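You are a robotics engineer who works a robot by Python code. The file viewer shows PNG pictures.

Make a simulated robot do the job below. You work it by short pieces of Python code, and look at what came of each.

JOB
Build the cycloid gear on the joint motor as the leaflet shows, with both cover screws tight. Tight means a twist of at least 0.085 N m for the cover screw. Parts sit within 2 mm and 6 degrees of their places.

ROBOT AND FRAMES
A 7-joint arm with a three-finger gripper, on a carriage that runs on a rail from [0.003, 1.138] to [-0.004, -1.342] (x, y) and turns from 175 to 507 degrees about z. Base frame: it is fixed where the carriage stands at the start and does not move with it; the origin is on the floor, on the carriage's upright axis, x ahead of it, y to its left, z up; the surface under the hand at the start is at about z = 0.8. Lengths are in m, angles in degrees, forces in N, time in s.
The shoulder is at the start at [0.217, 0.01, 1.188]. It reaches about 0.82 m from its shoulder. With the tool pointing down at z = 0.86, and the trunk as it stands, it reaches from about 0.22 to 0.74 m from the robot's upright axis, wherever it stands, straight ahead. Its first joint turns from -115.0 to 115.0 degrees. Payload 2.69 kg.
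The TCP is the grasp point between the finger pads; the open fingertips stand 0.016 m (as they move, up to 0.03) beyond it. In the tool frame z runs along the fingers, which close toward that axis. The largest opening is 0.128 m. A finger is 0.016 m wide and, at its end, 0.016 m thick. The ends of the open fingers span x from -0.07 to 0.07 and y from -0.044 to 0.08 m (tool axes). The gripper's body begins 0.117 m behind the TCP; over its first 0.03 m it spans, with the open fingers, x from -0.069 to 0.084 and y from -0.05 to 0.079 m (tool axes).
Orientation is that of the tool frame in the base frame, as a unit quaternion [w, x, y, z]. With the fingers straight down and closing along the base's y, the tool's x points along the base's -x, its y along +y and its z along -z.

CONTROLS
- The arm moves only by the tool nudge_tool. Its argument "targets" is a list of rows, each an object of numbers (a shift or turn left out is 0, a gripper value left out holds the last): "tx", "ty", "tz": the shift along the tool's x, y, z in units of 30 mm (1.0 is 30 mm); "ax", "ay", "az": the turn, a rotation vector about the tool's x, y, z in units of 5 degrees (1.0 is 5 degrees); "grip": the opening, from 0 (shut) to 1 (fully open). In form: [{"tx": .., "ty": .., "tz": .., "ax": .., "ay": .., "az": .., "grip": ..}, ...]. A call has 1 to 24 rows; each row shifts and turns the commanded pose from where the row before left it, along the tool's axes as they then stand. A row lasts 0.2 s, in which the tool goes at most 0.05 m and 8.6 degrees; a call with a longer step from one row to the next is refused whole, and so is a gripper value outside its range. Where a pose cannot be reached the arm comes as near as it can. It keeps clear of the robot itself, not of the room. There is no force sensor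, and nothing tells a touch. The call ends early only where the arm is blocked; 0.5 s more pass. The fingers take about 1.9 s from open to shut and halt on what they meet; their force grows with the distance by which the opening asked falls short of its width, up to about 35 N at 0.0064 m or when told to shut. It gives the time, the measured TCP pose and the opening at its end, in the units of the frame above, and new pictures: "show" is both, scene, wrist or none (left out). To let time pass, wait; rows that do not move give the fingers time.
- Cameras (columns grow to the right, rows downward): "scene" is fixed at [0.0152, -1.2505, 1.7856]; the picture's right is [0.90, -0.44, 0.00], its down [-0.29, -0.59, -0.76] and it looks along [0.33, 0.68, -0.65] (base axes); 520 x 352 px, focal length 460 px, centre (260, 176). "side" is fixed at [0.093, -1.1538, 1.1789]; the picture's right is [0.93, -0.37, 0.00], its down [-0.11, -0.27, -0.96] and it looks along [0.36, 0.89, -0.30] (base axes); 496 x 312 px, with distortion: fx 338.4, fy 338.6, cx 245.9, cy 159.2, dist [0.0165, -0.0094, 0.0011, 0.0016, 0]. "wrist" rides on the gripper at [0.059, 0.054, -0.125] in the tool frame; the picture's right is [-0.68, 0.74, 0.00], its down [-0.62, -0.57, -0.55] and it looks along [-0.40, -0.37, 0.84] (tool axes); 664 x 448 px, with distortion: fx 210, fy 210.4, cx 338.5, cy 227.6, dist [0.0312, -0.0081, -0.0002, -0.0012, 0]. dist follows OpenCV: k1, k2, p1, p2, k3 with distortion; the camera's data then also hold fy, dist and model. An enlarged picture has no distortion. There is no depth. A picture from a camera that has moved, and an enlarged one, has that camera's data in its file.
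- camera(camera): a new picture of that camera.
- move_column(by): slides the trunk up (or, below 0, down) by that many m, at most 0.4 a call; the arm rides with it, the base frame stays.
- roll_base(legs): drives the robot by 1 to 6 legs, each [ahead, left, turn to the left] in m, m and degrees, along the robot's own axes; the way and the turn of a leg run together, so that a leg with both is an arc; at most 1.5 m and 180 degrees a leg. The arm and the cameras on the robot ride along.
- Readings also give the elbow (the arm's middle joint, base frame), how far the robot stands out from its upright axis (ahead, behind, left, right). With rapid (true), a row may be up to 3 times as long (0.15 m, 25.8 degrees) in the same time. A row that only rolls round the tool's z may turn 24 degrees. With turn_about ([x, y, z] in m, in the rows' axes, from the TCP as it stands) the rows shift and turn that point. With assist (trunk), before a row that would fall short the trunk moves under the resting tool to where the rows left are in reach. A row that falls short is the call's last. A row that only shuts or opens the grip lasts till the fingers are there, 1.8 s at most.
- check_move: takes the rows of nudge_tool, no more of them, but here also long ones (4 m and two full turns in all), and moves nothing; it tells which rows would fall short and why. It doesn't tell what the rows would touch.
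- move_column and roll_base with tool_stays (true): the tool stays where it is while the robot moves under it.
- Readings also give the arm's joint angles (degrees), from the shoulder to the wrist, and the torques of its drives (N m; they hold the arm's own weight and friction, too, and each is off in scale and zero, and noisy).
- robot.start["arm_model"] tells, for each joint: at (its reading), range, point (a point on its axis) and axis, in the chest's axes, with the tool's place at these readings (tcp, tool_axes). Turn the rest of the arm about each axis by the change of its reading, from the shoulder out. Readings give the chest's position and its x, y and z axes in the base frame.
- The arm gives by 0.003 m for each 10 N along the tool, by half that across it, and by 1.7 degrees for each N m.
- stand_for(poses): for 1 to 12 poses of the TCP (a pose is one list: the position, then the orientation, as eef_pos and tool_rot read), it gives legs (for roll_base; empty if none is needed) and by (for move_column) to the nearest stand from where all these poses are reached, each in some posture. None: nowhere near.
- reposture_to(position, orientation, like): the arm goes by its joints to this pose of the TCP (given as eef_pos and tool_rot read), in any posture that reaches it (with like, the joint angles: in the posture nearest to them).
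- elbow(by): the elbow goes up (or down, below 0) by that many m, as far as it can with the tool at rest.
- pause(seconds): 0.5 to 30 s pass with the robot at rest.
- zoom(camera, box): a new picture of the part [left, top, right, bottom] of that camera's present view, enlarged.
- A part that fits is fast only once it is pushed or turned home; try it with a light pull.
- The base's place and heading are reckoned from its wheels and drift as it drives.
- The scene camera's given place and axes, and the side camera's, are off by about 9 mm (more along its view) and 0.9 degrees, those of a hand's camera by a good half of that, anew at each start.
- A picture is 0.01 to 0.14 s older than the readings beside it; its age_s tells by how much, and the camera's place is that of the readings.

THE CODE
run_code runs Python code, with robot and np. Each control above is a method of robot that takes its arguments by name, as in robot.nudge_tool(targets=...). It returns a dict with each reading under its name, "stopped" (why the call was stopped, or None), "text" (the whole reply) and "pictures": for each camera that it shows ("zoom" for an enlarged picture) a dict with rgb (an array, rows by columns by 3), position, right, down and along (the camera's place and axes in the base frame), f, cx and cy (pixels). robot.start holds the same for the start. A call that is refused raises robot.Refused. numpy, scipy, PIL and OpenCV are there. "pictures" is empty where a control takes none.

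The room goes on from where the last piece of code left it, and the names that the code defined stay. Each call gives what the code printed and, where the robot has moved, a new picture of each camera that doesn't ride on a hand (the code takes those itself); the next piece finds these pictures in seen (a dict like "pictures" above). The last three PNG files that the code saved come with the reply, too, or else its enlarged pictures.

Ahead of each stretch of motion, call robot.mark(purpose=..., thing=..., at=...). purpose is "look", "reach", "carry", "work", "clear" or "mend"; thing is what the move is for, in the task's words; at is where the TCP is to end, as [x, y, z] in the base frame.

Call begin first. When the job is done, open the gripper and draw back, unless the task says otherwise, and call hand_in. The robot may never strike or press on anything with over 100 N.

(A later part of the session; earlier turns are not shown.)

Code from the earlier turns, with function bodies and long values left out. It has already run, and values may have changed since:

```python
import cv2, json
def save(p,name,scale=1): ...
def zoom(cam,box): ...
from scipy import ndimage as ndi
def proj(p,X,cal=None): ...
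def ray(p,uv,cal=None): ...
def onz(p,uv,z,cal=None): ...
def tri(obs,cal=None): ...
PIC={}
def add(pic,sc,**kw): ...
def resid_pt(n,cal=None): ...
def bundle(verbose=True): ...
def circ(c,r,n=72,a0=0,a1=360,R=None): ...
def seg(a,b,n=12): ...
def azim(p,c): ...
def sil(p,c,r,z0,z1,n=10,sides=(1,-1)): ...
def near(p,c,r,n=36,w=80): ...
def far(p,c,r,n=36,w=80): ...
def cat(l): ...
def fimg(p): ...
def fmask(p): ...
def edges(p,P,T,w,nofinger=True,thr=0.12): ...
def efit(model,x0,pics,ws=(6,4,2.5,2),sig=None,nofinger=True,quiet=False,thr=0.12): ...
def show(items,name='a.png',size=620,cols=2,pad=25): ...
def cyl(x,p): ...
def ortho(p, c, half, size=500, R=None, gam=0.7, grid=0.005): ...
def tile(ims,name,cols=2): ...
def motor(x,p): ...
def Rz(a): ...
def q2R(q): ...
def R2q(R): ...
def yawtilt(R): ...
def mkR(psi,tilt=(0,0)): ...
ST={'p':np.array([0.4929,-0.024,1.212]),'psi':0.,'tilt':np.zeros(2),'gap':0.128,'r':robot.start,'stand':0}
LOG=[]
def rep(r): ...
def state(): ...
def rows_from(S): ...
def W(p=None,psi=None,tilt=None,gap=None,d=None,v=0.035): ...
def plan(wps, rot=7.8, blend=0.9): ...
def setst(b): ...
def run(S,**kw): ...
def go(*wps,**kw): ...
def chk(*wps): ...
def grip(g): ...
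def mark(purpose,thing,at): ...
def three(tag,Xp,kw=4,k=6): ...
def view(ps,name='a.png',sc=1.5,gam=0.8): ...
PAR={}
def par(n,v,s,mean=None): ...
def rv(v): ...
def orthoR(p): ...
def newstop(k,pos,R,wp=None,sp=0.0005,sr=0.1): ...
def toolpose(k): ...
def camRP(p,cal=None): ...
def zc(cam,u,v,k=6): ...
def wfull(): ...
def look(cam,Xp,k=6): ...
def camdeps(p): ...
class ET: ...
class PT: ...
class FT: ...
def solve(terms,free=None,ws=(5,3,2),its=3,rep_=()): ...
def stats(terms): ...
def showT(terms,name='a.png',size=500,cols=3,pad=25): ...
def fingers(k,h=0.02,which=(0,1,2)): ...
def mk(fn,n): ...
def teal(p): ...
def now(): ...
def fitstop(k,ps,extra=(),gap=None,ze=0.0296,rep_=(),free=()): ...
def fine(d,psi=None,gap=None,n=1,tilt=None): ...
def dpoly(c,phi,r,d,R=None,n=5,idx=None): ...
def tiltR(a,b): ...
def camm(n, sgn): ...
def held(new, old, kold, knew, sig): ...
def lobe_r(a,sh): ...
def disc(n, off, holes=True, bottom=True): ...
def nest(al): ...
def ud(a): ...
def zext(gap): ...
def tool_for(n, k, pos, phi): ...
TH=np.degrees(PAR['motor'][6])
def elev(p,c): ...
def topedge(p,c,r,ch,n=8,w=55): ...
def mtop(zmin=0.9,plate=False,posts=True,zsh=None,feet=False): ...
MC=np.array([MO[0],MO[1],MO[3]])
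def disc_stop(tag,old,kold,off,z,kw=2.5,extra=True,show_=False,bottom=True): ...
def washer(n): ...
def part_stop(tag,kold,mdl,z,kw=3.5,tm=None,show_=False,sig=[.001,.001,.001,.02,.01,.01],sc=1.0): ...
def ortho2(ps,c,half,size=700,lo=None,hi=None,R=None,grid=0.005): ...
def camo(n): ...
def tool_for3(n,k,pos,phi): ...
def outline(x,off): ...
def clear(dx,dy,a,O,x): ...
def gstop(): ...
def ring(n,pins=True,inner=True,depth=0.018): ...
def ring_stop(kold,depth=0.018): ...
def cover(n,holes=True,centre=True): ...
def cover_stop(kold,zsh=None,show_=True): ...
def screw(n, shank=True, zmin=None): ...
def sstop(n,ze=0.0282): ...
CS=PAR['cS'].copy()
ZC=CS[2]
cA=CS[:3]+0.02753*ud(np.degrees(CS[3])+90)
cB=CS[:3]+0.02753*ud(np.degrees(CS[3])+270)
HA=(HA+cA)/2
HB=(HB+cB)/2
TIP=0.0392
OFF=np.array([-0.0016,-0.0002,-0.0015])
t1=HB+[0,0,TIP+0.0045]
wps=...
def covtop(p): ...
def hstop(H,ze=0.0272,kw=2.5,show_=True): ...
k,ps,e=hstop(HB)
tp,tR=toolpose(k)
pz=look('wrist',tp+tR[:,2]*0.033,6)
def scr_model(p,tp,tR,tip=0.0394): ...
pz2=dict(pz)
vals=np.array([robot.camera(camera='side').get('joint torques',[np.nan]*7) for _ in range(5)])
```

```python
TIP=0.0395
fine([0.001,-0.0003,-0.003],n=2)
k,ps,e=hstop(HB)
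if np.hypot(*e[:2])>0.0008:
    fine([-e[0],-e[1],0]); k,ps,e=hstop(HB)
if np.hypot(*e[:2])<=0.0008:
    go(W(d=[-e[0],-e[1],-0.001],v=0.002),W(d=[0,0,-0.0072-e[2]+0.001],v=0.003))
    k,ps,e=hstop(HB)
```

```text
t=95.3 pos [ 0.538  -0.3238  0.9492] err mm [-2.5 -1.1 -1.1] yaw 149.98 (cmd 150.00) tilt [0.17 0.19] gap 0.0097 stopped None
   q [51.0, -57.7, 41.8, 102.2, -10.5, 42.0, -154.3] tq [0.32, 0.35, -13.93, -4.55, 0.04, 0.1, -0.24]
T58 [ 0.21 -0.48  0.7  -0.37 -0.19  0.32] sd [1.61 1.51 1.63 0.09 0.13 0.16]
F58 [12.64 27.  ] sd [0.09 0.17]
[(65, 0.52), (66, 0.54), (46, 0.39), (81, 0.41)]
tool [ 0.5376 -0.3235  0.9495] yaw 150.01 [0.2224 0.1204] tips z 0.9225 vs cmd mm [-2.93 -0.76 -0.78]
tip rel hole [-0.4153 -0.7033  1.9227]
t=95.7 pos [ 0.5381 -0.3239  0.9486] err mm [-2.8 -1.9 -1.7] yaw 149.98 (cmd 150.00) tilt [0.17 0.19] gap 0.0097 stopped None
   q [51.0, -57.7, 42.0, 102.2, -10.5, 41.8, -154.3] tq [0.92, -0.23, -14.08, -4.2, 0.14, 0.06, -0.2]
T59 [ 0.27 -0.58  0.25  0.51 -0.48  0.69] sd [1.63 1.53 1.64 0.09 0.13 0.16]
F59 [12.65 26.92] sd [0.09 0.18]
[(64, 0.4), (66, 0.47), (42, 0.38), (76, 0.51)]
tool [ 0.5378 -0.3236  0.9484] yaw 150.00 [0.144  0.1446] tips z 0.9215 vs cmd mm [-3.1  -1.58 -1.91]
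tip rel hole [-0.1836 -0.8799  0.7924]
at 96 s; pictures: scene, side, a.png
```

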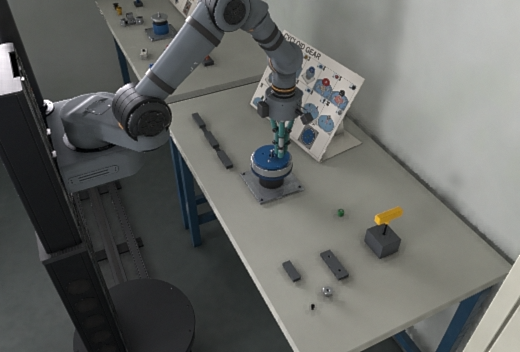

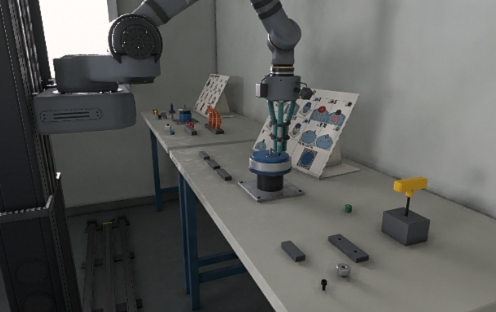

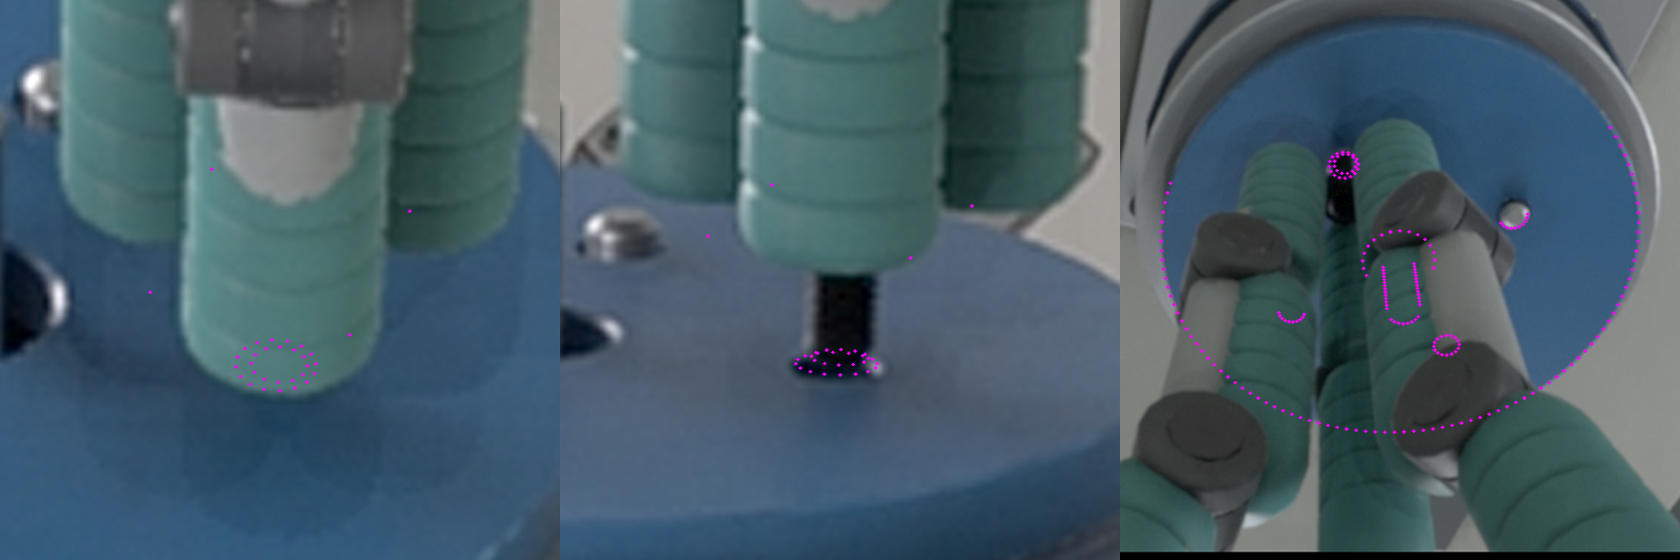

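```python
go(W(d=[0.0001,0.0007,0],v=0.002),W(d=[0,0,-0.0038],v=0.002))
k,ps,e=hstop(HB)
```

```text
t=96.7 pos [ 0.5397 -0.3221  0.9451] err mm [-1.3 -0.8 -1.4] yaw 149.98 (cmd 150.00) tilt [0.17 0.19] gap 0.0097 stopped None
   q [50.9, -57.7, 42.6, 102.0, -10.3, 41.3, -154.0] tq [0.84, -0.34, -14.16, -4.15, 0.07, 0.05, -0.18]
T60 [-0.36 -0.66 -0.24 -0.32 -0.43 -0.02] sd [1.64 1.54 1.64 0.09 0.12 0.16]
F60 [12.63 26.97] sd [0.09 0.18]
[(64, 0.47), (66, 0.55), (46, 0.43), (75, 0.44)]
tool [ 0.5386 -0.3222  0.9448] yaw 150.04 [0.1753 0.113 ] tips z 0.9179 vs cmd mm [-2.35 -0.91 -1.64]
tip rel hole [ 0.6852  0.5129 -2.7424]
at 97 s; pictures: scene, side, a.png
```

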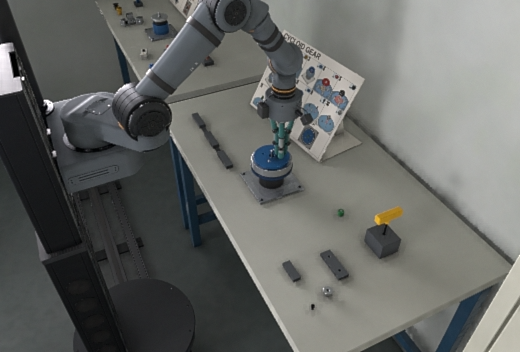

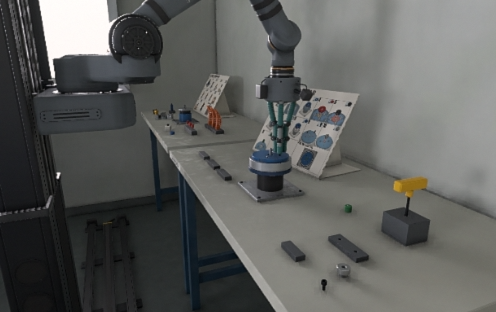

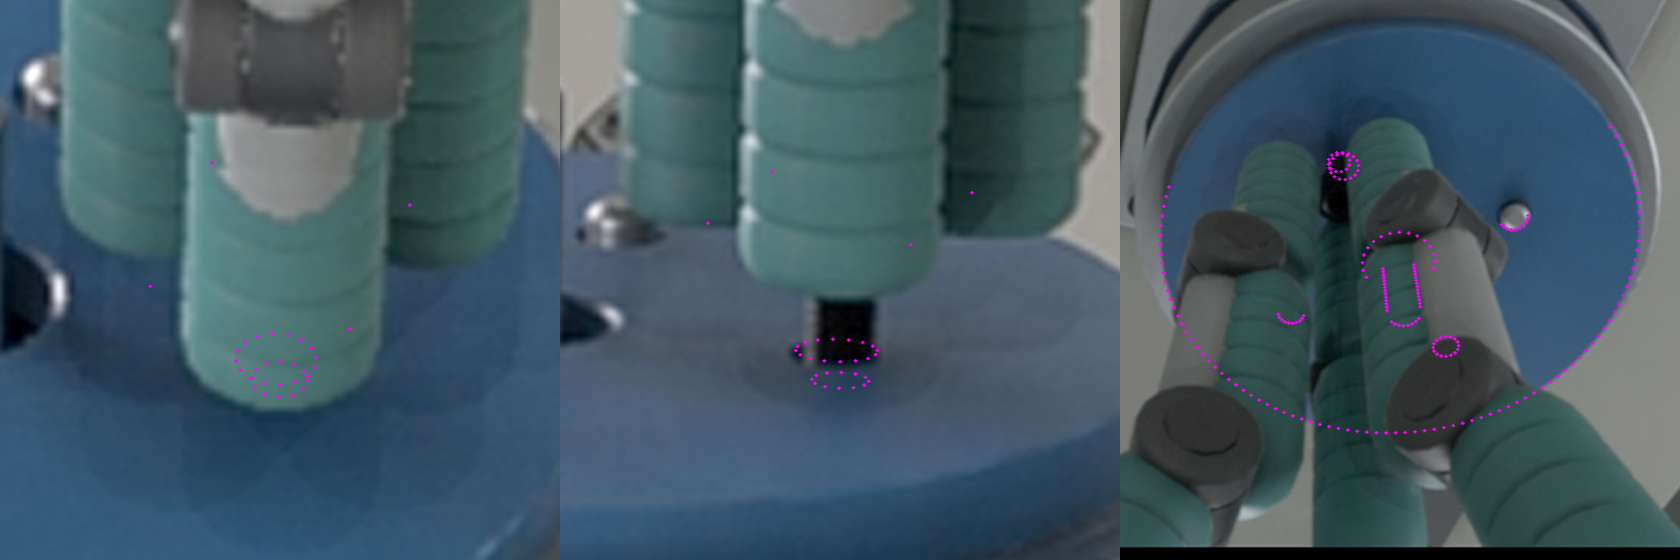

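```python
AM=robot.start['arm_model']
def fk(q):
    T=np.eye(4); P=[];A=[]
    for i in range(7):
        a=T[:3,:3]@np.array(AM['axis'][i]); p=T[:3,:3]@np.array(AM['point'][i])+T[:3,3]; a/=np.linalg.norm(a); P.append(p);A.append(a)
        R=rv(a*np.radians(q[i]-AM['at'][i])); D=np.eye(4); D[:3,:3]=R; D[:3,3]=p-R@p; T=D@T
    tcp=T[:3,:3]@np.array(AM['tcp'])+T[:3,3]
    J=np.array([np.concatenate([np.cross(a,tcp-p),a]) for p,a in zip(P,A)]).T
    return tcp,J
TQ0=np.mean([l[4]['joint torques'] for l in LOG[-4:]],0)
def force(r=None,tq0=None):
    r=r or ST['r']; _,J=fk(r['joint angles']); d=np.array(r['joint torques'])-(TQ0 if tq0 is None else tq0); sg=np.array([.3,.25,.3,.3,.07,.07,.04])
    A=J.T/sg[:,None]; A=np.vstack([A,np.diag([0,0,0,1/.2,1/.2,0])]); w=np.linalg.lstsq(A,np.concatenate([d/sg,np.zeros(6)]),rcond=None)[0]
    print('force of hand on the part N',np.round(w[:3],1),'twist about z %.3f'%w[5],'d7 %.3f'%d[6]); return w
go(W(d=[-0.0004,-0.0002,-0.0063],v=0.003)); force()
k,ps,e=hstop(HB)
```

```text
t=97.7 pos [ 0.539  -0.3225  0.9394] err mm [-1.6 -1.  -0.8] yaw 150.09 (cmd 150.00) tilt [0.06 0.22] gap 0.0097 stopped None
   q [50.9, -57.8, 43.3, 102.1, -10.3, 40.4, -153.5] tq [0.15, -0.75, -13.3, -4.11, 0.54, -0.13, -0.26]
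force of hand on the part N [ 0.7  1.8 -3.1] twist about z 0.022 d7 -0.043
T61 [-0.11 -0.11  0.33 -0.7  -0.62  0.07] sd [1.63 1.55 1.64 0.09 0.12 0.15]
F61 [12.67 27.36] sd [0.09 0.18]
[(64, 0.45), (66, 0.59), (46, 0.55), (68, 0.26)]
tool [ 0.5379 -0.3228  0.9401] yaw 150.09 [0.0766 0.1327] tips z 0.9127 vs cmd mm [-2.68 -1.26 -0.14]
tip rel hole [-0.0545 -0.1051 -7.5403]
at 98 s; pictures: scene, side, a.png
```

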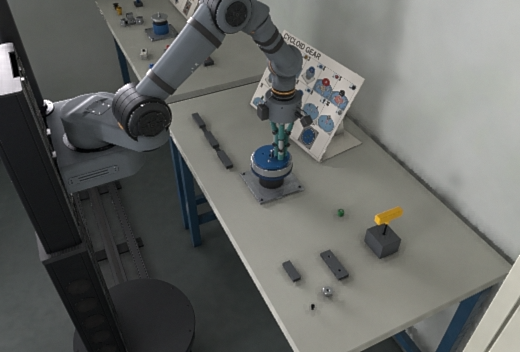

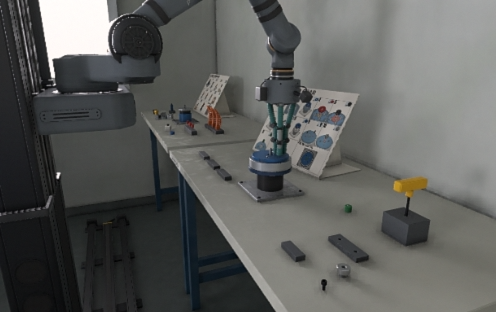

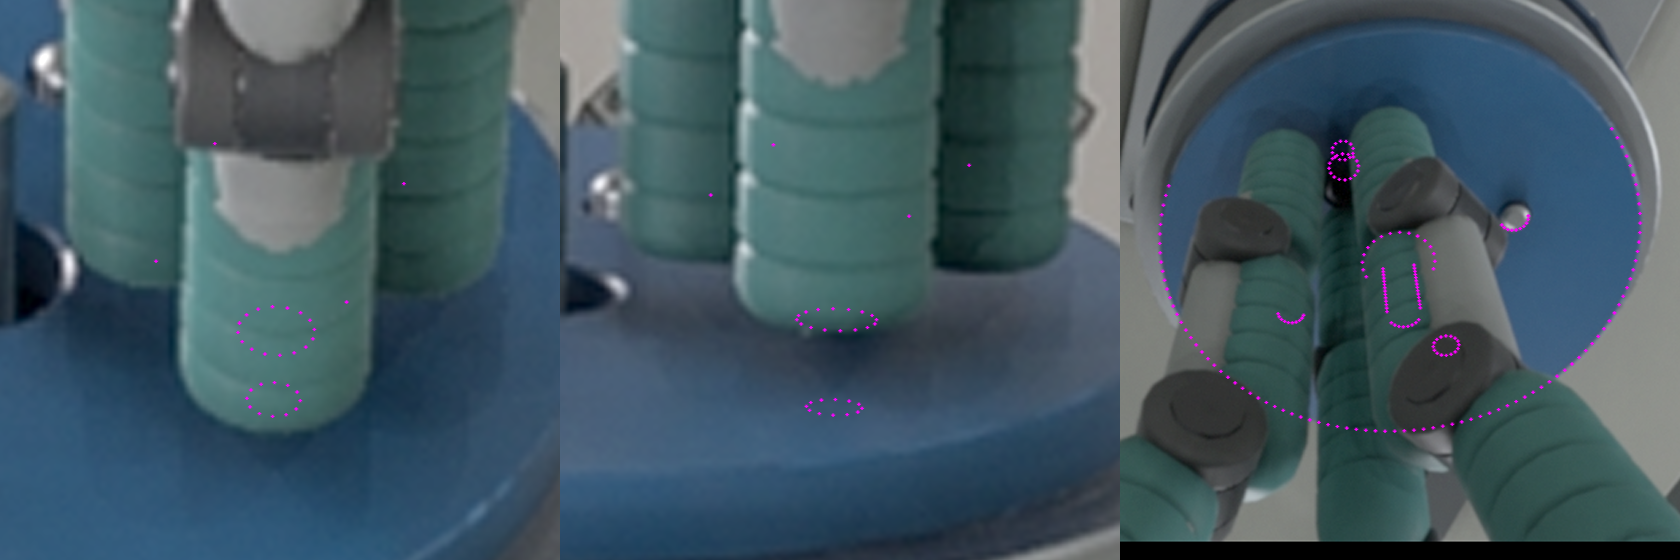

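```python
def roll(dpsi,step=22,pre=None,post=None):
    a=state(); S=[]
    if pre is not None: a=a.copy(); a[:3]+=pre; S.append(a.copy())
    n=int(np.ceil(abs(dpsi)/step+0.6)); w=np.ones(n); 
    if n>2: w[0]=w[-1]=0.65
    c=np.cumsum(w)/w.sum()
    for f in c: b=a.copy(); b[3]+=dpsi*f; S.append(b)
    return run(S)
mark('work','first cover screw',ST['p']-[0,0,0.004])
roll(-60,pre=[0,0,-0.0006]); force()
def headpics(H,z=0.006):
    k=len(LOG); ps=three(str(k),H+[0,0,z],kw=2.5); pz=look('wrist',H+[0,0,z+.003],6); PIC['wz%d'%k]=pz
    ts=fitstop(k,ps,[ET(ps[2],covtop,['cS','motor'])],ze=zext(ST['r']['finger_gap'])-0.001)
    print('tool rel hole',(toolpose(k)[0]-H)*1000)
    ims=[]
    for p,h in ((ps[0],30),(ps[1],30),(pz,130)):
        u,v=proj(p,H+[0,0,z]); kk=520/(2*h); A=np.array([[kk,0,-kk*(u-h)+.5*kk-.5],[0,kk,-kk*(v-h)+.5*kk-.5]])
        im=cv2.warpAffine((255*np.clip(p['rgb']/190.,0,1)**0.6).astype(np.uint8),A,(520,520),flags=cv2.INTER_CUBIC)
        if p['cam']!='wrist':
            az=azim(p,H)
            for zz in range(0,13,2):
                q=(proj(p,H+0.0047*ud(az)+[0,0,zz/1000])-[u-h,v-h])*kk; cv2.circle(im,(int(q[0]),int(q[1])),2 if zz%6 else 3,(255,0,255),-1)
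        ims.append(im)
    tile(ims,'a.png',3); return k,ps
k,ps=headpics(HB)
```

```text
t=99.1 pos [ 0.539  -0.3224  0.9392] err mm [-1.6 -0.9 -0.4] yaw 90.32 (cmd 90.00) tilt [-0.24  0.08] gap 0.0092 stopped None
   q [50.3, -57.2, 42.7, 102.9, -10.8, 40.0, -93.1] tq [-0.51, -0.68, -12.93, -4.13, 0.53, -0.16, -0.26]
force of hand on the part N [ 1.1  2.3 -4.1] twist about z 0.027 d7 -0.043
T62 [ 0.37  1.12  0.06 -0.52 -0.87  0.74] sd [1.44 1.48 1.56 0.08 0.12 0.16]
F62 [12.41 27.93] sd [0.1  0.18]
[(62, 0.75), (62, 0.43), (47, 1.08), (132, 0.32)]
tool [ 0.5382 -0.3226  0.94  ] yaw 90.32 [-0.214   0.0539] tips z 0.9120 vs cmd mm [-2.41 -1.04  0.38]
tool rel hole [ 0.3011  0.0647 31.879 ]
at 99 s; pictures: scene, side, a.png
```

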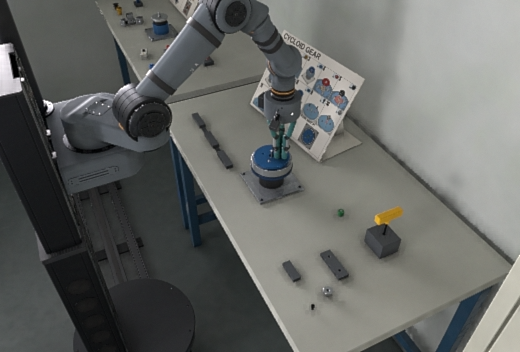

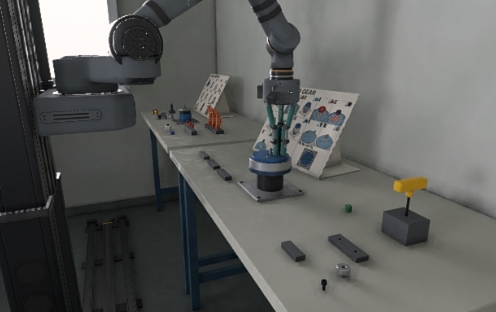

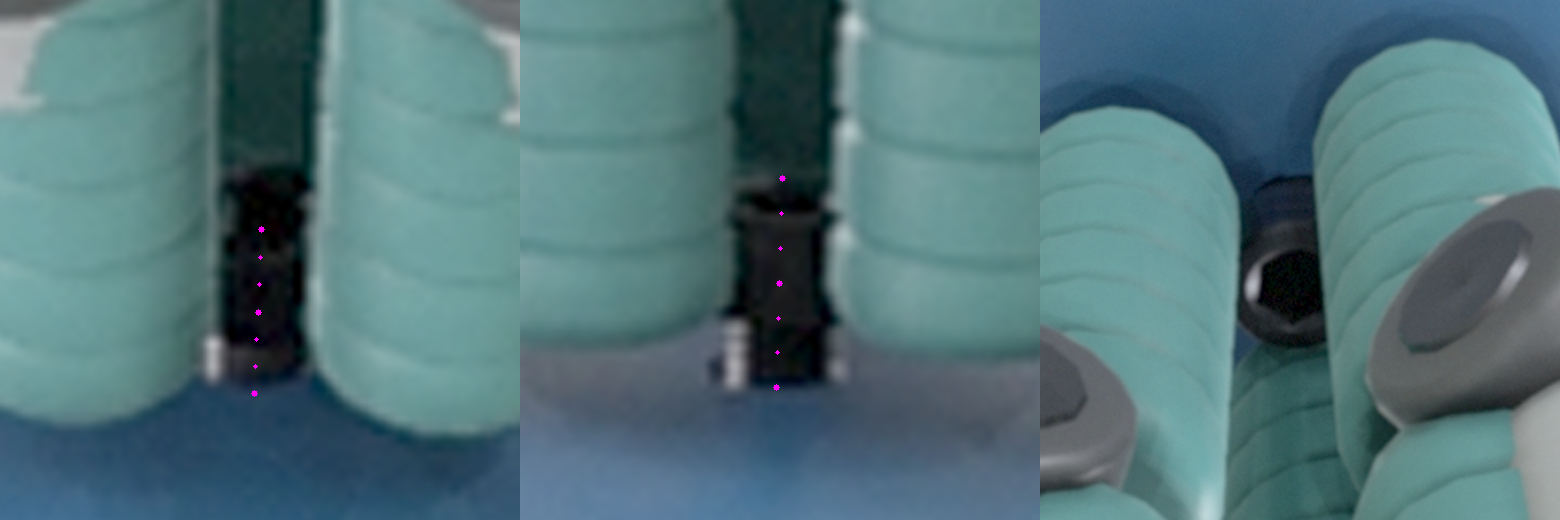

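```python
roll(-240,pre=[-0.0002,-0.0003,-0.0003]); force()
k,ps=headpics(HB)
```

```text
t=102.1 pos [ 0.5389 -0.3229  0.9386] err mm [-1.5 -1.1 -0.7] yaw -149.98 (cmd -150.00) tilt [-0.03  0.11] gap 0.0092 stopped None
   q [43.6, -48.7, 41.6, 107.4, -9.5, 36.1, 146.3] tq [-0.67, -0.48, -13.11, -3.74, 0.37, -0.19, -0.22]
force of hand on the part N [ 0.9  2.1 -4.2] twist about z 0.003 d7 -0.003
T63 [ 0.24 -0.62 -0.53  0.32 -0.22  0.08] sd [1.55 1.62 1.65 0.09 0.1  0.14]
F63 [12.36 27.56] sd [0.09 0.18]
[(65, 0.92), (60, 0.32), (48, 0.66), (68, 0.27)]
tool [ 0.5381 -0.3227  0.9388] yaw -150.09 [-0.0332  0.0745] tips z 0.9113 vs cmd mm [-2.32 -0.85 -0.44]
tool rel hole [ 0.199  -0.0454 30.7585]
at 102 s; pictures: scene, side, a.png
```

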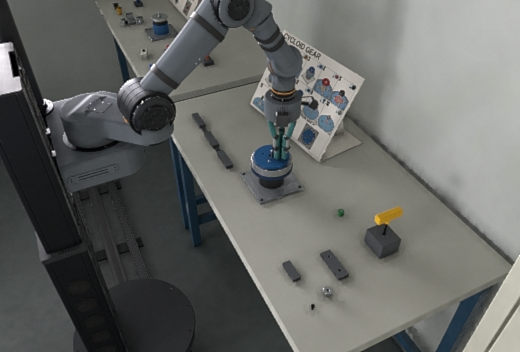

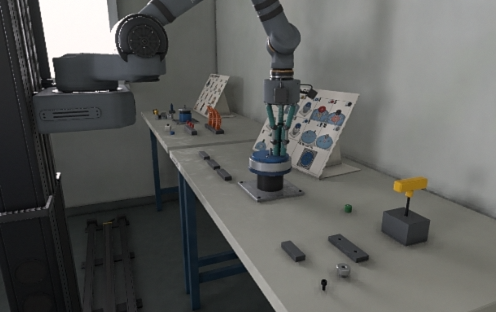

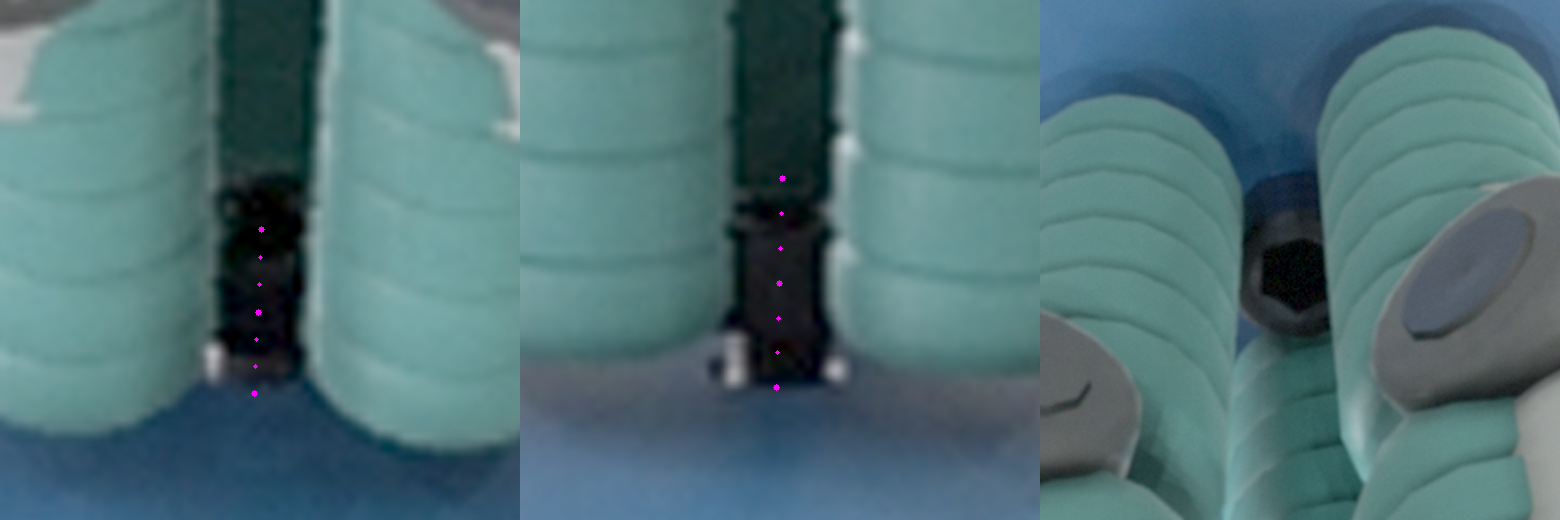

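```python
def rollS(a,dpsi,step=22.5):
    n=int(np.ceil(abs(dpsi)/step+0.6)); w=np.ones(n)
    if n>2: w[0]=w[-1]=0.65
    S=[]
    for f in np.cumsum(w)/w.sum(): b=a.copy(); b[3]+=dpsi*f; S.append(b)
    return S
def windback(to=160,gap=0.0125,d=None):
    a=state(); a[6]=gap; S=[a.copy()]
    if d is not None: a=a.copy(); a[:3]+=d; S.append(a.copy())
    return run(S+rollS(a,to-a[3]))
def stroke(to=-150,gap=0.004,d=None):
    a=state(); S=[]
    if d is not None: a=a.copy(); a[:3]+=d; S.append(a.copy())
    a=a.copy(); a[6]=gap; S.append(a.copy())
    return run(S+rollS(a,to-a[3]))
windback(); force(); FREE=[ST['r']['joint torques']]
k,ps=headpics(HB)
```

```text
t=105.8 pos [ 0.5386 -0.3224  0.9378] err mm [-1.8 -0.6 -1.5] yaw 160.30 (cmd 160.00) tilt [0.15 0.21] gap 0.0126 stopped None
   q [50.9, -57.7, 43.1, 102.3, -10.3, 40.2, -163.7] tq [0.22, 0.24, -13.9, -4.32, 0.17, 0.2, -0.25]
force of hand on the part N [ 0.1  0.3 -0.1] twist about z 0.020 d7 -0.033
T64 [-0.19 -1.01  0.39 -0.4  -0.58 -0.4 ] sd [1.63 1.6  1.66 0.08 0.11 0.15]
F64 [14.48 28.32] sd [0.08 0.18]
[(76, 0.51), (76, 0.77), (62, 0.62), (60, 0.43)]
tool [ 0.5382 -0.3226  0.9373] yaw 160.36 [0.0904 0.0705] tips z 0.9090 vs cmd mm [-2.2  -0.75 -2.  ]
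tool rel hole [ 0.3152  0.0489 29.2046]
at 106 s; pictures: scene, side, a.png
```

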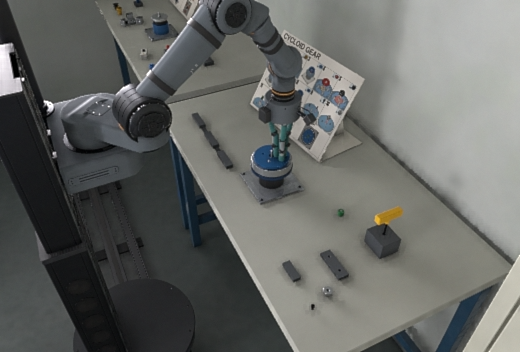

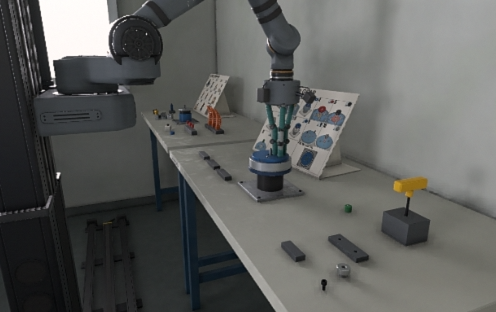

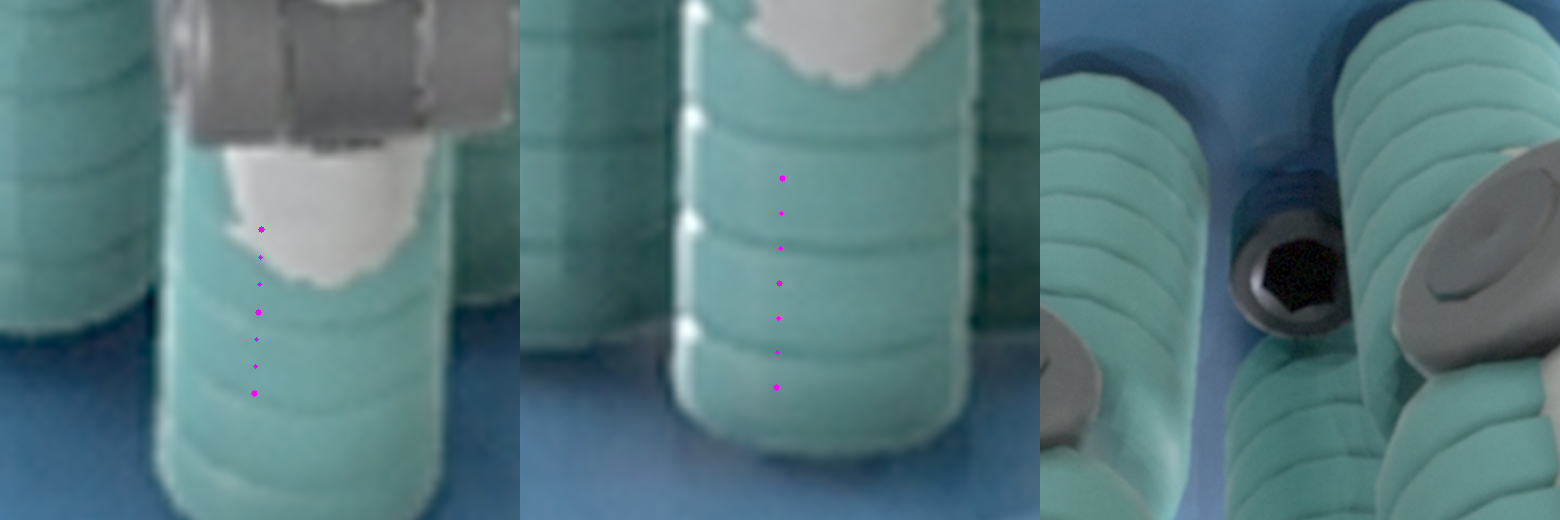

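```python
stroke(d=[-0.0002,0,0.0009]); force()
k,ps=headpics(HB)
```

```text
t=109.9 pos [ 0.5384 -0.3226  0.9375] err mm [-1.8 -0.8 -2.7] yaw -150.34 (cmd -150.00) tilt [0.05 0.25] gap 0.0096 stopped None
   q [41.3, -45.7, 40.8, 108.7, -9.1, 35.7, 145.8] tq [-0.8, -0.66, -16.03, -5.88, 0.31, -0.26, -0.18]
force of hand on the part N [2.  2.3 4.1] twist about z -0.028 d7 0.037
T65 [ 0.05 -0.33 -0.32  0.04 -0.16 -0.24] sd [1.55 1.61 1.65 0.09 0.09 0.14]
F65 [12.16 27.9 ] sd [0.09 0.18]
[(65, 0.78), (61, 0.37), (45, 0.65), (73, 0.28)]
tool [ 0.5383 -0.3226  0.937 ] yaw -150.39 [0.0473 0.2636] tips z 0.9091 vs cmd mm [-1.88 -0.8  -3.15]
tool rel hole [ 0.4381  0.0062 28.9459]
at 110 s; pictures: scene, side, a.png
```

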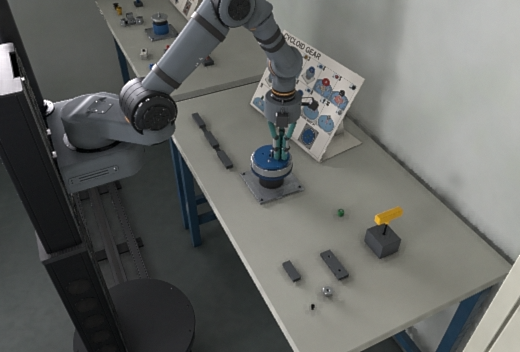

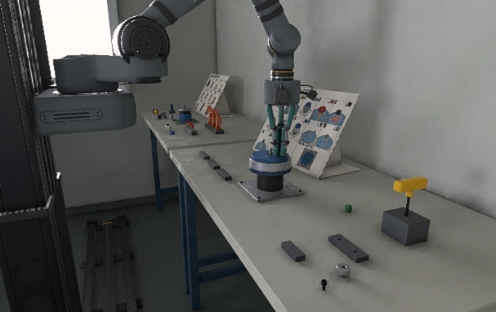

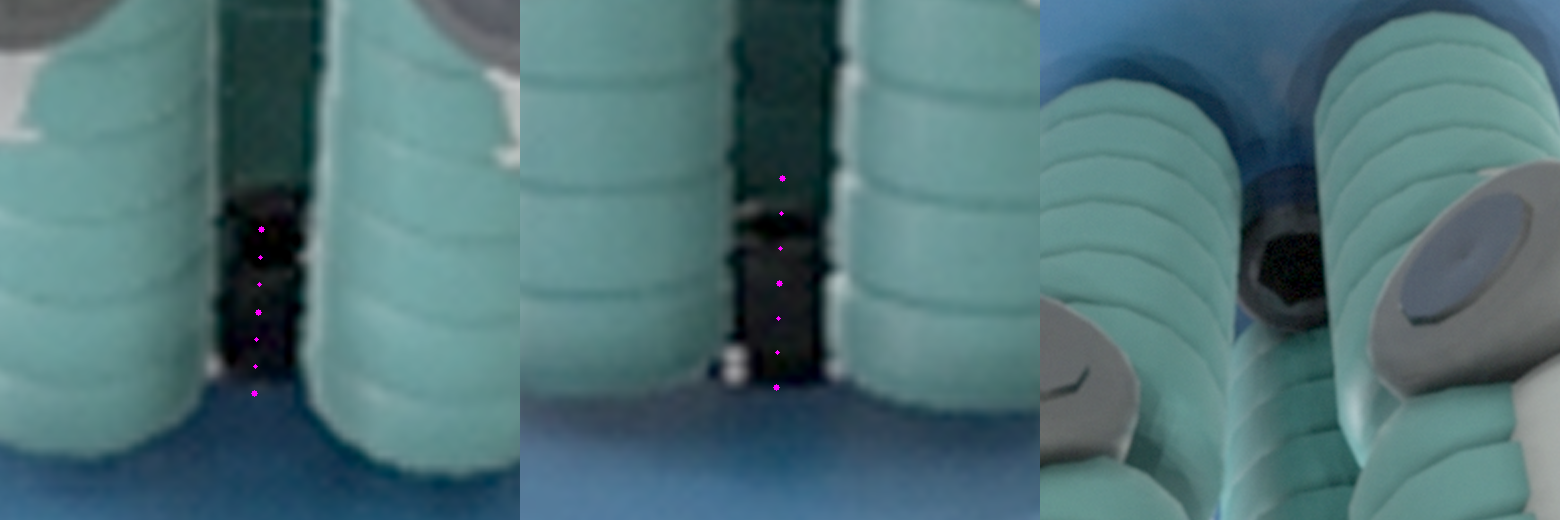

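```python
def hexfit(p,H,zt,a0=None,out=False):
    # socket angle (mod 60) and head place from the wrist zoom
    im=ndi.gaussian_filter(np.sqrt(p['rgb'].astype(np.float32).mean(2)+1),1.2); m=fmask(p); best=[]
    t=np.linspace(.12,.88,8)
    for a in np.arange(0,60,1.):
        V=np.array([ud(a+60*i) for i in range(7)]); E=(V[:-1,None]*(1-t[None,:,None])+V[1:,None]*t[None,:,None]).reshape(-1,3); N=np.repeat(np.array([ud(a+30+60*i) for i in range(6)]),8,0)
        for r in (0.0028,0.0030):
            base=H+[0,0,zt-0.0005]+E*r; ui=proj(p,base-N*0.00022); uo=proj(p,base+N*0.00022)
            dd=np.array([(dx,dy) for dx in np.arange(-9,9.1,1.5) for dy in np.arange(-9,9.1,1.5)])
            A=ui[None]+dd[:,None]; B=uo[None]+dd[:,None]
            g=ndi.map_coordinates(im,[B[...,1]-.5,B[...,0]-.5],order=1)-ndi.map_coordinates(im,[A[...,1]-.5,A[...,0]-.5],order=1)
            ok=~m[B[...,1].astype(int),B[...,0].astype(int)]; s=(np.clip(g,-.7,.9)*ok).sum(1); j=s.argmax(); best.append((s[j],a,r,dd[j]))
    s,a,r,dd=max(best,key=lambda b:b[0]); return a,s,r,dd
def hexrep(k,H,zt):
    a,s,r,dd=hexfit(PIC['wz%d'%k],H,zt); y=yawtilt(toolpose(k)[1])[0]; print('stop',k,'hex %.0f'%a,'rel hand %.1f'%((a-y)%60),'score %.1f'%s,r,dd); return a
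for kk,zt in ((62,.0099),(63,.0092),(64,.0092),(65,.0084)): hexrep(kk,HB,zt)
for zt in (0.0084,0.0076):
    windback(); force(); FREE.append(ST['r']['joint torques']); k,ps=headpics(HB); hexrep(k,HB,zt)
    tz=toolpose(k)[0][2]-HB[2]
    stroke(d=[0,0,0.0304-tz] if abs(0.0304-tz)>0.0005 else None); force(); k,ps=headpics(HB); hexrep(k,HB,zt-0.00085)
```

```text
stop 62 hex 47 rel hand 16.7 score 28.6 0.0028 [-3.  0.]
stop 63 hex 34 rel hand 4.1 score 32.1 0.0028 [-1.5 -1.5]
stop 64 hex 45 rel hand 4.6 score 37.5 0.0028 [ 0. -3.]
stop 65 hex 23 rel hand 53.4 score 28.5 0.0028 [-1.5 -3. ]
t=113.6 pos [ 0.5402 -0.3231  0.9386] err mm [-0.  -1.3 -1.6] yaw 159.96 (cmd 160.00) tilt [0.17 0.32] gap 0.0128 stopped None
   q [51.7, -58.7, 43.3, 101.4, -10.4, 41.3, -163.8] tq [1.16, -0.13, -14.25, -3.89, 0.02, 0.04, -0.19]
force of hand on the part N [-0.3 -0.4  0. ] twist about z -0.021 d7 0.027
T66 [ 0.28 -0.42  0.34 -0.74 -0.58  0.39] sd [1.62 1.59 1.66 0.09 0.12 0.15]
F66 [14.51 27.95] sd [0.08 0.17]
[(76, 0.78), (77, 0.69), (60, 0.57), (61, 0.45)]
tool [ 0.5382 -0.3226  0.9391] yaw 160.02 [0.1875 0.2968] tips z 0.9112 vs cmd mm [-1.98 -0.72 -1.09]
tool rel hole [ 0.3329  0.0858 31.0095]
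stop 66 hex 33 rel hand 53.0 score 35.6 0.003 [ 0. -3.]
t=117.8 pos [ 0.539  -0.3228  0.9368] err mm [-1.2 -1.  -2.8] yaw -150.20 (cmd -150.00) tilt [0.08 0.14] gap 0.0094 stopped None
   q [43.4, -48.2, 41.4, 107.6, -9.0, 36.0, 145.8] tq [-0.32, -0.22, -14.71, -5.12, 0.19, 0.0, -0.23]
force of hand on the part N [1.1 1.2 1.5] twist about z 0.013 d7 -0.013
T67 [-0.02  0.07 -0.29 -0.14 -0.07 -0.05] sd [1.55 1.61 1.65 0.09 0.1  0.14]
F67 [12.15 27.89] sd [0.09 0.18]
[(67, 0.83), (61, 0.41), (47, 0.61), (70, 0.23)]
tool [ 0.5382 -0.3228  0.9374] yaw -150.17 [0.1551 0.1001] tips z 0.9095 vs cmd mm [-1.97 -1.   -2.16]
tool rel hole [ 0.3496 -0.1942 29.3275]
stop 67 hex 16 rel hand 46.2 score 29.7 0.0028 [-1.5 -3. ]
t=121.4 pos [ 0.5386 -0.3226  0.937 ] err mm [-1.6 -0.8 -2.6] yaw 160.19 (cmd 160.00) tilt [0.17 0.32] gap 0.0128 stopped None
   q [52.1, -59.1, 43.9, 101.5, -10.1, 40.4, -163.7] tq [1.15, -0.32, -14.59, -3.89, 0.03, 0.03, -0.18]
force of hand on the part N [-0.5 -0.2  0.8] twist about z -0.026 d7 0.037
T68 [-0.15 -0.66  0.48 -0.71 -0.62  0.15] sd [1.62 1.59 1.67 0.08 0.12 0.14]
F68 [14.52 27.9 ] sd [0.08 0.16]
[(77, 0.46), (76, 0.62), (61, 0.37), (58, 0.37)]
tool [ 0.5376 -0.3228  0.9376] yaw 160.23 [0.2241 0.2139] tips z 0.9097 vs cmd mm [-2.56 -0.98 -1.99]
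tool rel hole [-0.2476 -0.1744 29.4998]
stop 68 hex 20 rel hand 39.8 score 42.9 0.0028 [ 1.5 -3. ]
t=125.6 pos [ 0.5392 -0.3229  0.9371] err mm [-1.  -1.1 -3.4] yaw -150.20 (cmd -150.00) tilt [0.02 0.36] gap 0.0096 stopped None
   q [43.0, -47.7, 41.2, 107.5, -9.2, 36.7, 145.5] tq [-0.87, -0.56, -14.9, -5.26, 0.37, -0.12, -0.2]
force of hand on the part N [1.6 2.3 1.4] twist about z -0.016 d7 0.017
T69 [ 0.23 -0.13  0.29 -0.33 -0.46  0.56] sd [1.54 1.6  1.65 0.09 0.09 0.14]
F69 [12.44 27.76] sd [0.09 0.18]
[(66, 0.87), (60, 0.37), (52, 0.9), (71, 0.26)]
tool [ 0.5383 -0.3229  0.9376] yaw -150.18 [0.1014 0.3606] tips z 0.9099 vs cmd mm [-1.89 -1.07 -2.84]
tool rel hole [ 0.4255 -0.2621 29.5464]
stop 69 hex 13 rel hand 43.2 score 29.6 0.0028 [-1.5 -3. ]
at 126 s; pictures: scene, side, a.png
```

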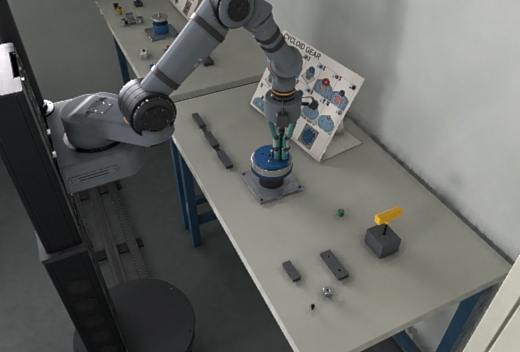

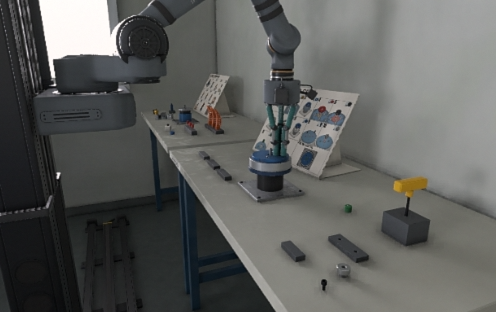

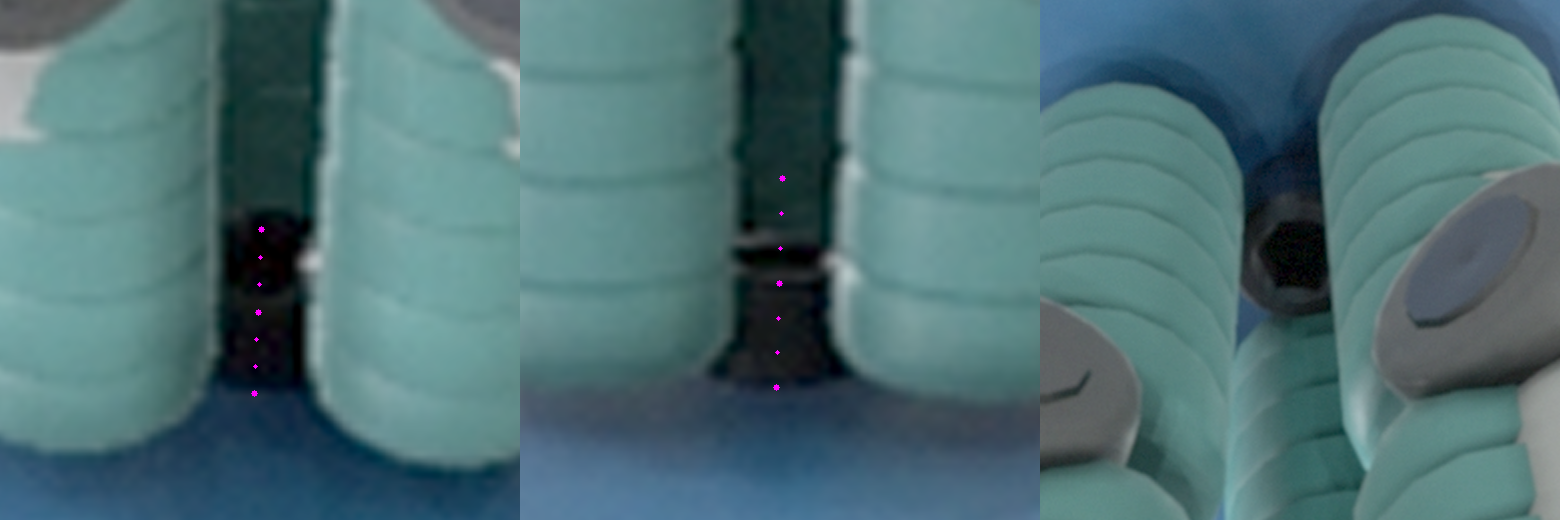

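```python
windback(); force(); FREE.append(ST['r']['joint torques']); k,ps=headpics(HB); hexrep(k,HB,0.0064)
tz=toolpose(k)[0][2]-HB[2]
Q7=np.mean([l[4]['joint torques'][6] for l in LOG]); print('mean q7 torque',Q7,np.std([l[4]['joint torques'][6] for l in LOG]))
stroke(to=80,gap=0.006,d=[0,0,0.030-tz] if abs(0.030-tz)>0.0005 else None); force(); k,ps=headpics(HB); hexrep(k,HB,0.0062)
for i in range(5):
    if ST['r']['joint torques'][6]-Q7>0.07: break
    run(rollS(state(),-40)); force(); k,ps=headpics(HB); hexrep(k,HB,0.006)
```

```text
t=129.3 pos [ 0.5382 -0.3215  0.9391] err mm [-2.   0.3 -1.4] yaw 160.19 (cmd 160.00) tilt [0.25 0.07] gap 0.013 stopped None
   q [50.9, -57.5, 42.8, 102.2, -10.0, 40.9, -164.3] tq [1.1, -0.09, -14.44, -3.96, 0.09, 0.06, -0.19]
force of hand on the part N [-0.4 -0.2  0.5] twist about z -0.027 d7 0.027
T70 [-0.02 -1.19  0.29  0.36 -0.82 -0.22] sd [1.62 1.59 1.66 0.08 0.11 0.15]
F70 [14.61 27.95] sd [0.08 0.16]
[(76, 0.47), (76, 0.52), (60, 0.48), (63, 0.47)]
tool [ 0.538  -0.3224  0.9385] yaw 160.20 [0.3074 0.0917] tips z 0.9106 vs cmd mm [-2.24 -0.58 -1.94]
tool rel hole [ 0.08    0.2236 30.451 ]
stop 70 hex 11 rel hand 30.8 score 36.1 0.0028 [ 0.  -1.5]
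mean q7 torque -0.23328571428571432 0.039918539501319024
t=131.3 pos [ 0.5385 -0.322   0.9378] err mm [-1.7 -0.2 -2.7] yaw 79.86 (cmd 80.00) tilt [0.09 0.07] gap 0.0085 stopped None
   q [47.1, -53.0, 41.6, 105.2, -9.8, 38.7, -83.8] tq [-0.14, -0.26, -13.18, -3.42, 0.4, 0.68, -0.25]
force of hand on the part N [-1.8  1.4 -0.8] twist about z 0.018 d7 -0.033
T71 [ 0.6   1.47 -0.5  -0.01 -1.26 -0.11] sd [1.42 1.48 1.53 0.08 0.11 0.16]
F71 [12.04 27.84] sd [0.09 0.17]
[(63, 0.63), (64, 0.47), (42, 0.77), (146, 0.4)]
tool [ 0.5381 -0.3229  0.9381] yaw 79.82 [0.1389 0.1838] tips z 0.9103 vs cmd mm [-2.12 -1.05 -2.36]
tool rel hole [ 0.1937 -0.2454 30.0268]
stop 71 hex 19 rel hand 59.2 score 26.4 0.0028 [-3.  0.]
t=132.6 pos [ 0.5385 -0.322   0.9377] err mm [-1.7 -0.2 -2.8] yaw 40.24 (cmd 40.00) tilt [0.18 0.19] gap 0.0085 stopped None
   q [47.4, -53.4, 41.9, 104.9, -9.9, 38.8, -44.1] tq [0.58, 0.16, -16.58, -5.01, 0.12, 0.1, -0.27]
force of hand on the part N [-0.2 -0.   6.5] twist about z 0.043 d7 -0.053
T72 [ 1.94  1.43 -0.6  -0.16 -0.81  0.09] sd [1.4  1.54 1.51 0.08 0.07 0.13]
F72 [12.23 27.52] sd [0.11 0.17]
[(67, 0.61), (66, 0.58), (40, 0.85), (152, 0.47)]
tool [ 0.5381 -0.3227  0.9379] yaw 40.18 [0.178  0.2793] tips z 0.9104 vs cmd mm [-2.05 -0.87 -2.59]
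tool rel hole [ 0.2611 -0.0707 29.8045]
stop 72 hex 40 rel hand 59.8 score 18.0 0.0028 [-1.5  0. ]
t=133.6 pos [ 0.5384 -0.3219  0.9377] err mm [-1.8 -0.1 -2.8] yaw -0.11 (cmd 0.00) tilt [-0.11  0.  ] gap 0.0085 stopped None
   q [45.1, -50.6, 41.1, 106.7, -9.8, 37.3, -3.4] tq [1.02, -0.47, -16.16, -5.49, 0.13, -0.19, -0.28]
force of hand on the part N [0.8 0.2 4.9] twist about z 0.056 d7 -0.063
T73 [ 0.27 -0.98 -0.25 -0.16 -0.95 -0.04] sd [1.45 1.47 1.55 0.07 0.07 0.11]
F73 [12.2  27.53] sd [0.09 0.17]
[(72, 0.41), (78, 0.68), (37, 0.69), (152, 0.45)]
tool [ 0.5383 -0.3227  0.9376] yaw -0.16 [-0.1256 -0.0336] tips z 0.9101 vs cmd mm [-1.94 -0.83 -2.86]
tool rel hole [ 0.3734 -0.0275 29.5276]
stop 73 hex 57 rel hand 57.2 score 18.3 0.003 [1.5 1.5]
t=134.7 pos [ 0.5386 -0.3219  0.9378] err mm [-1.6 -0.1 -2.7] yaw -39.99 (cmd -40.00) tilt [-0.1  0.4] gap 0.0085 stopped None
   q [42.3, -46.9, 40.6, 107.8, -9.5, 37.1, 35.3] tq [0.56, 0.32, -16.02, -5.76, 0.17, -0.12, -0.11]
force of hand on the part N [ 1.6 -0.   4.7] twist about z -0.114 d7 0.107
T74 [ 0.53  0.84 -0.71  0.37 -0.65 -0.17] sd [1.56 1.37 1.51 0.06 0.09 0.12]
F74 [12.06 27.58] sd [0.09 0.18]
[(65, 0.8), (64, 0.43), (46, 0.73), (153, 0.42)]
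tool [ 0.5383 -0.3227  0.9378] yaw -40.05 [-0.0819  0.4614] tips z 0.9102 vs cmd mm [-1.95 -0.86 -2.7 ]
tool rel hole [ 0.3692 -0.059  29.69  ]
stop 74 hex 25 rel hand 5.1 score 20.3 0.0028 [0. 0.]
at 135 s; pictures: scene, side, a.png
```

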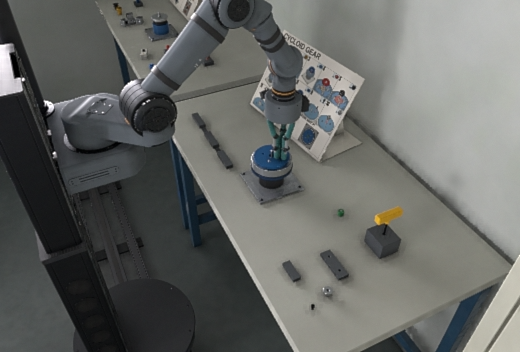

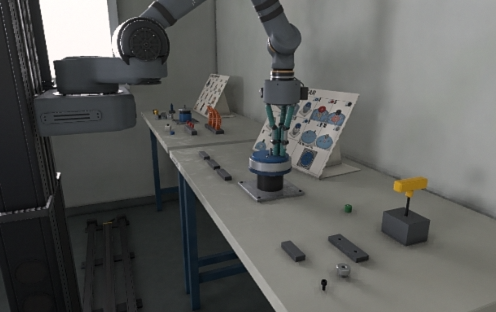

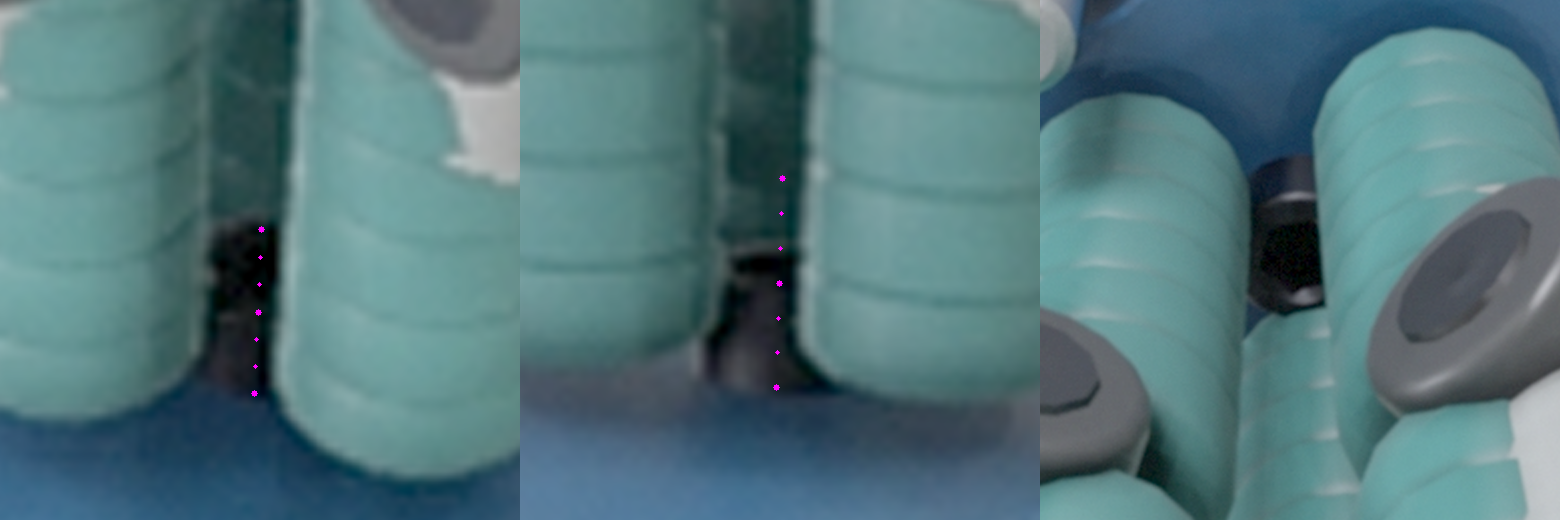

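```python
def tqs(n=4):
    v=[]
    for _ in range(n):
        r=robot.pause(seconds=0.5); v.append(r['joint torques'][6]-Q7)
    print('q7 torque over idle',np.round(v,2),'mean %.3f'%np.mean(v)); return np.mean(v)
tqs(4)
pz=look('wrist',HB+[0,0,.006],6); PIC['wz74b']=pz
tile([ortho2([PIC[n]],HB+[0,0,.0058],.006,450,lo=2,hi=70,grid=0) for n in ('wz70','wz71','wz72','wz73','wz74','wz74b')],'a.png',3)
```

```text
q7 torque over idle [0.03 0.01 0.02 0.05] mean 0.031
at 137 s; pictures: scene, side, a.png
```

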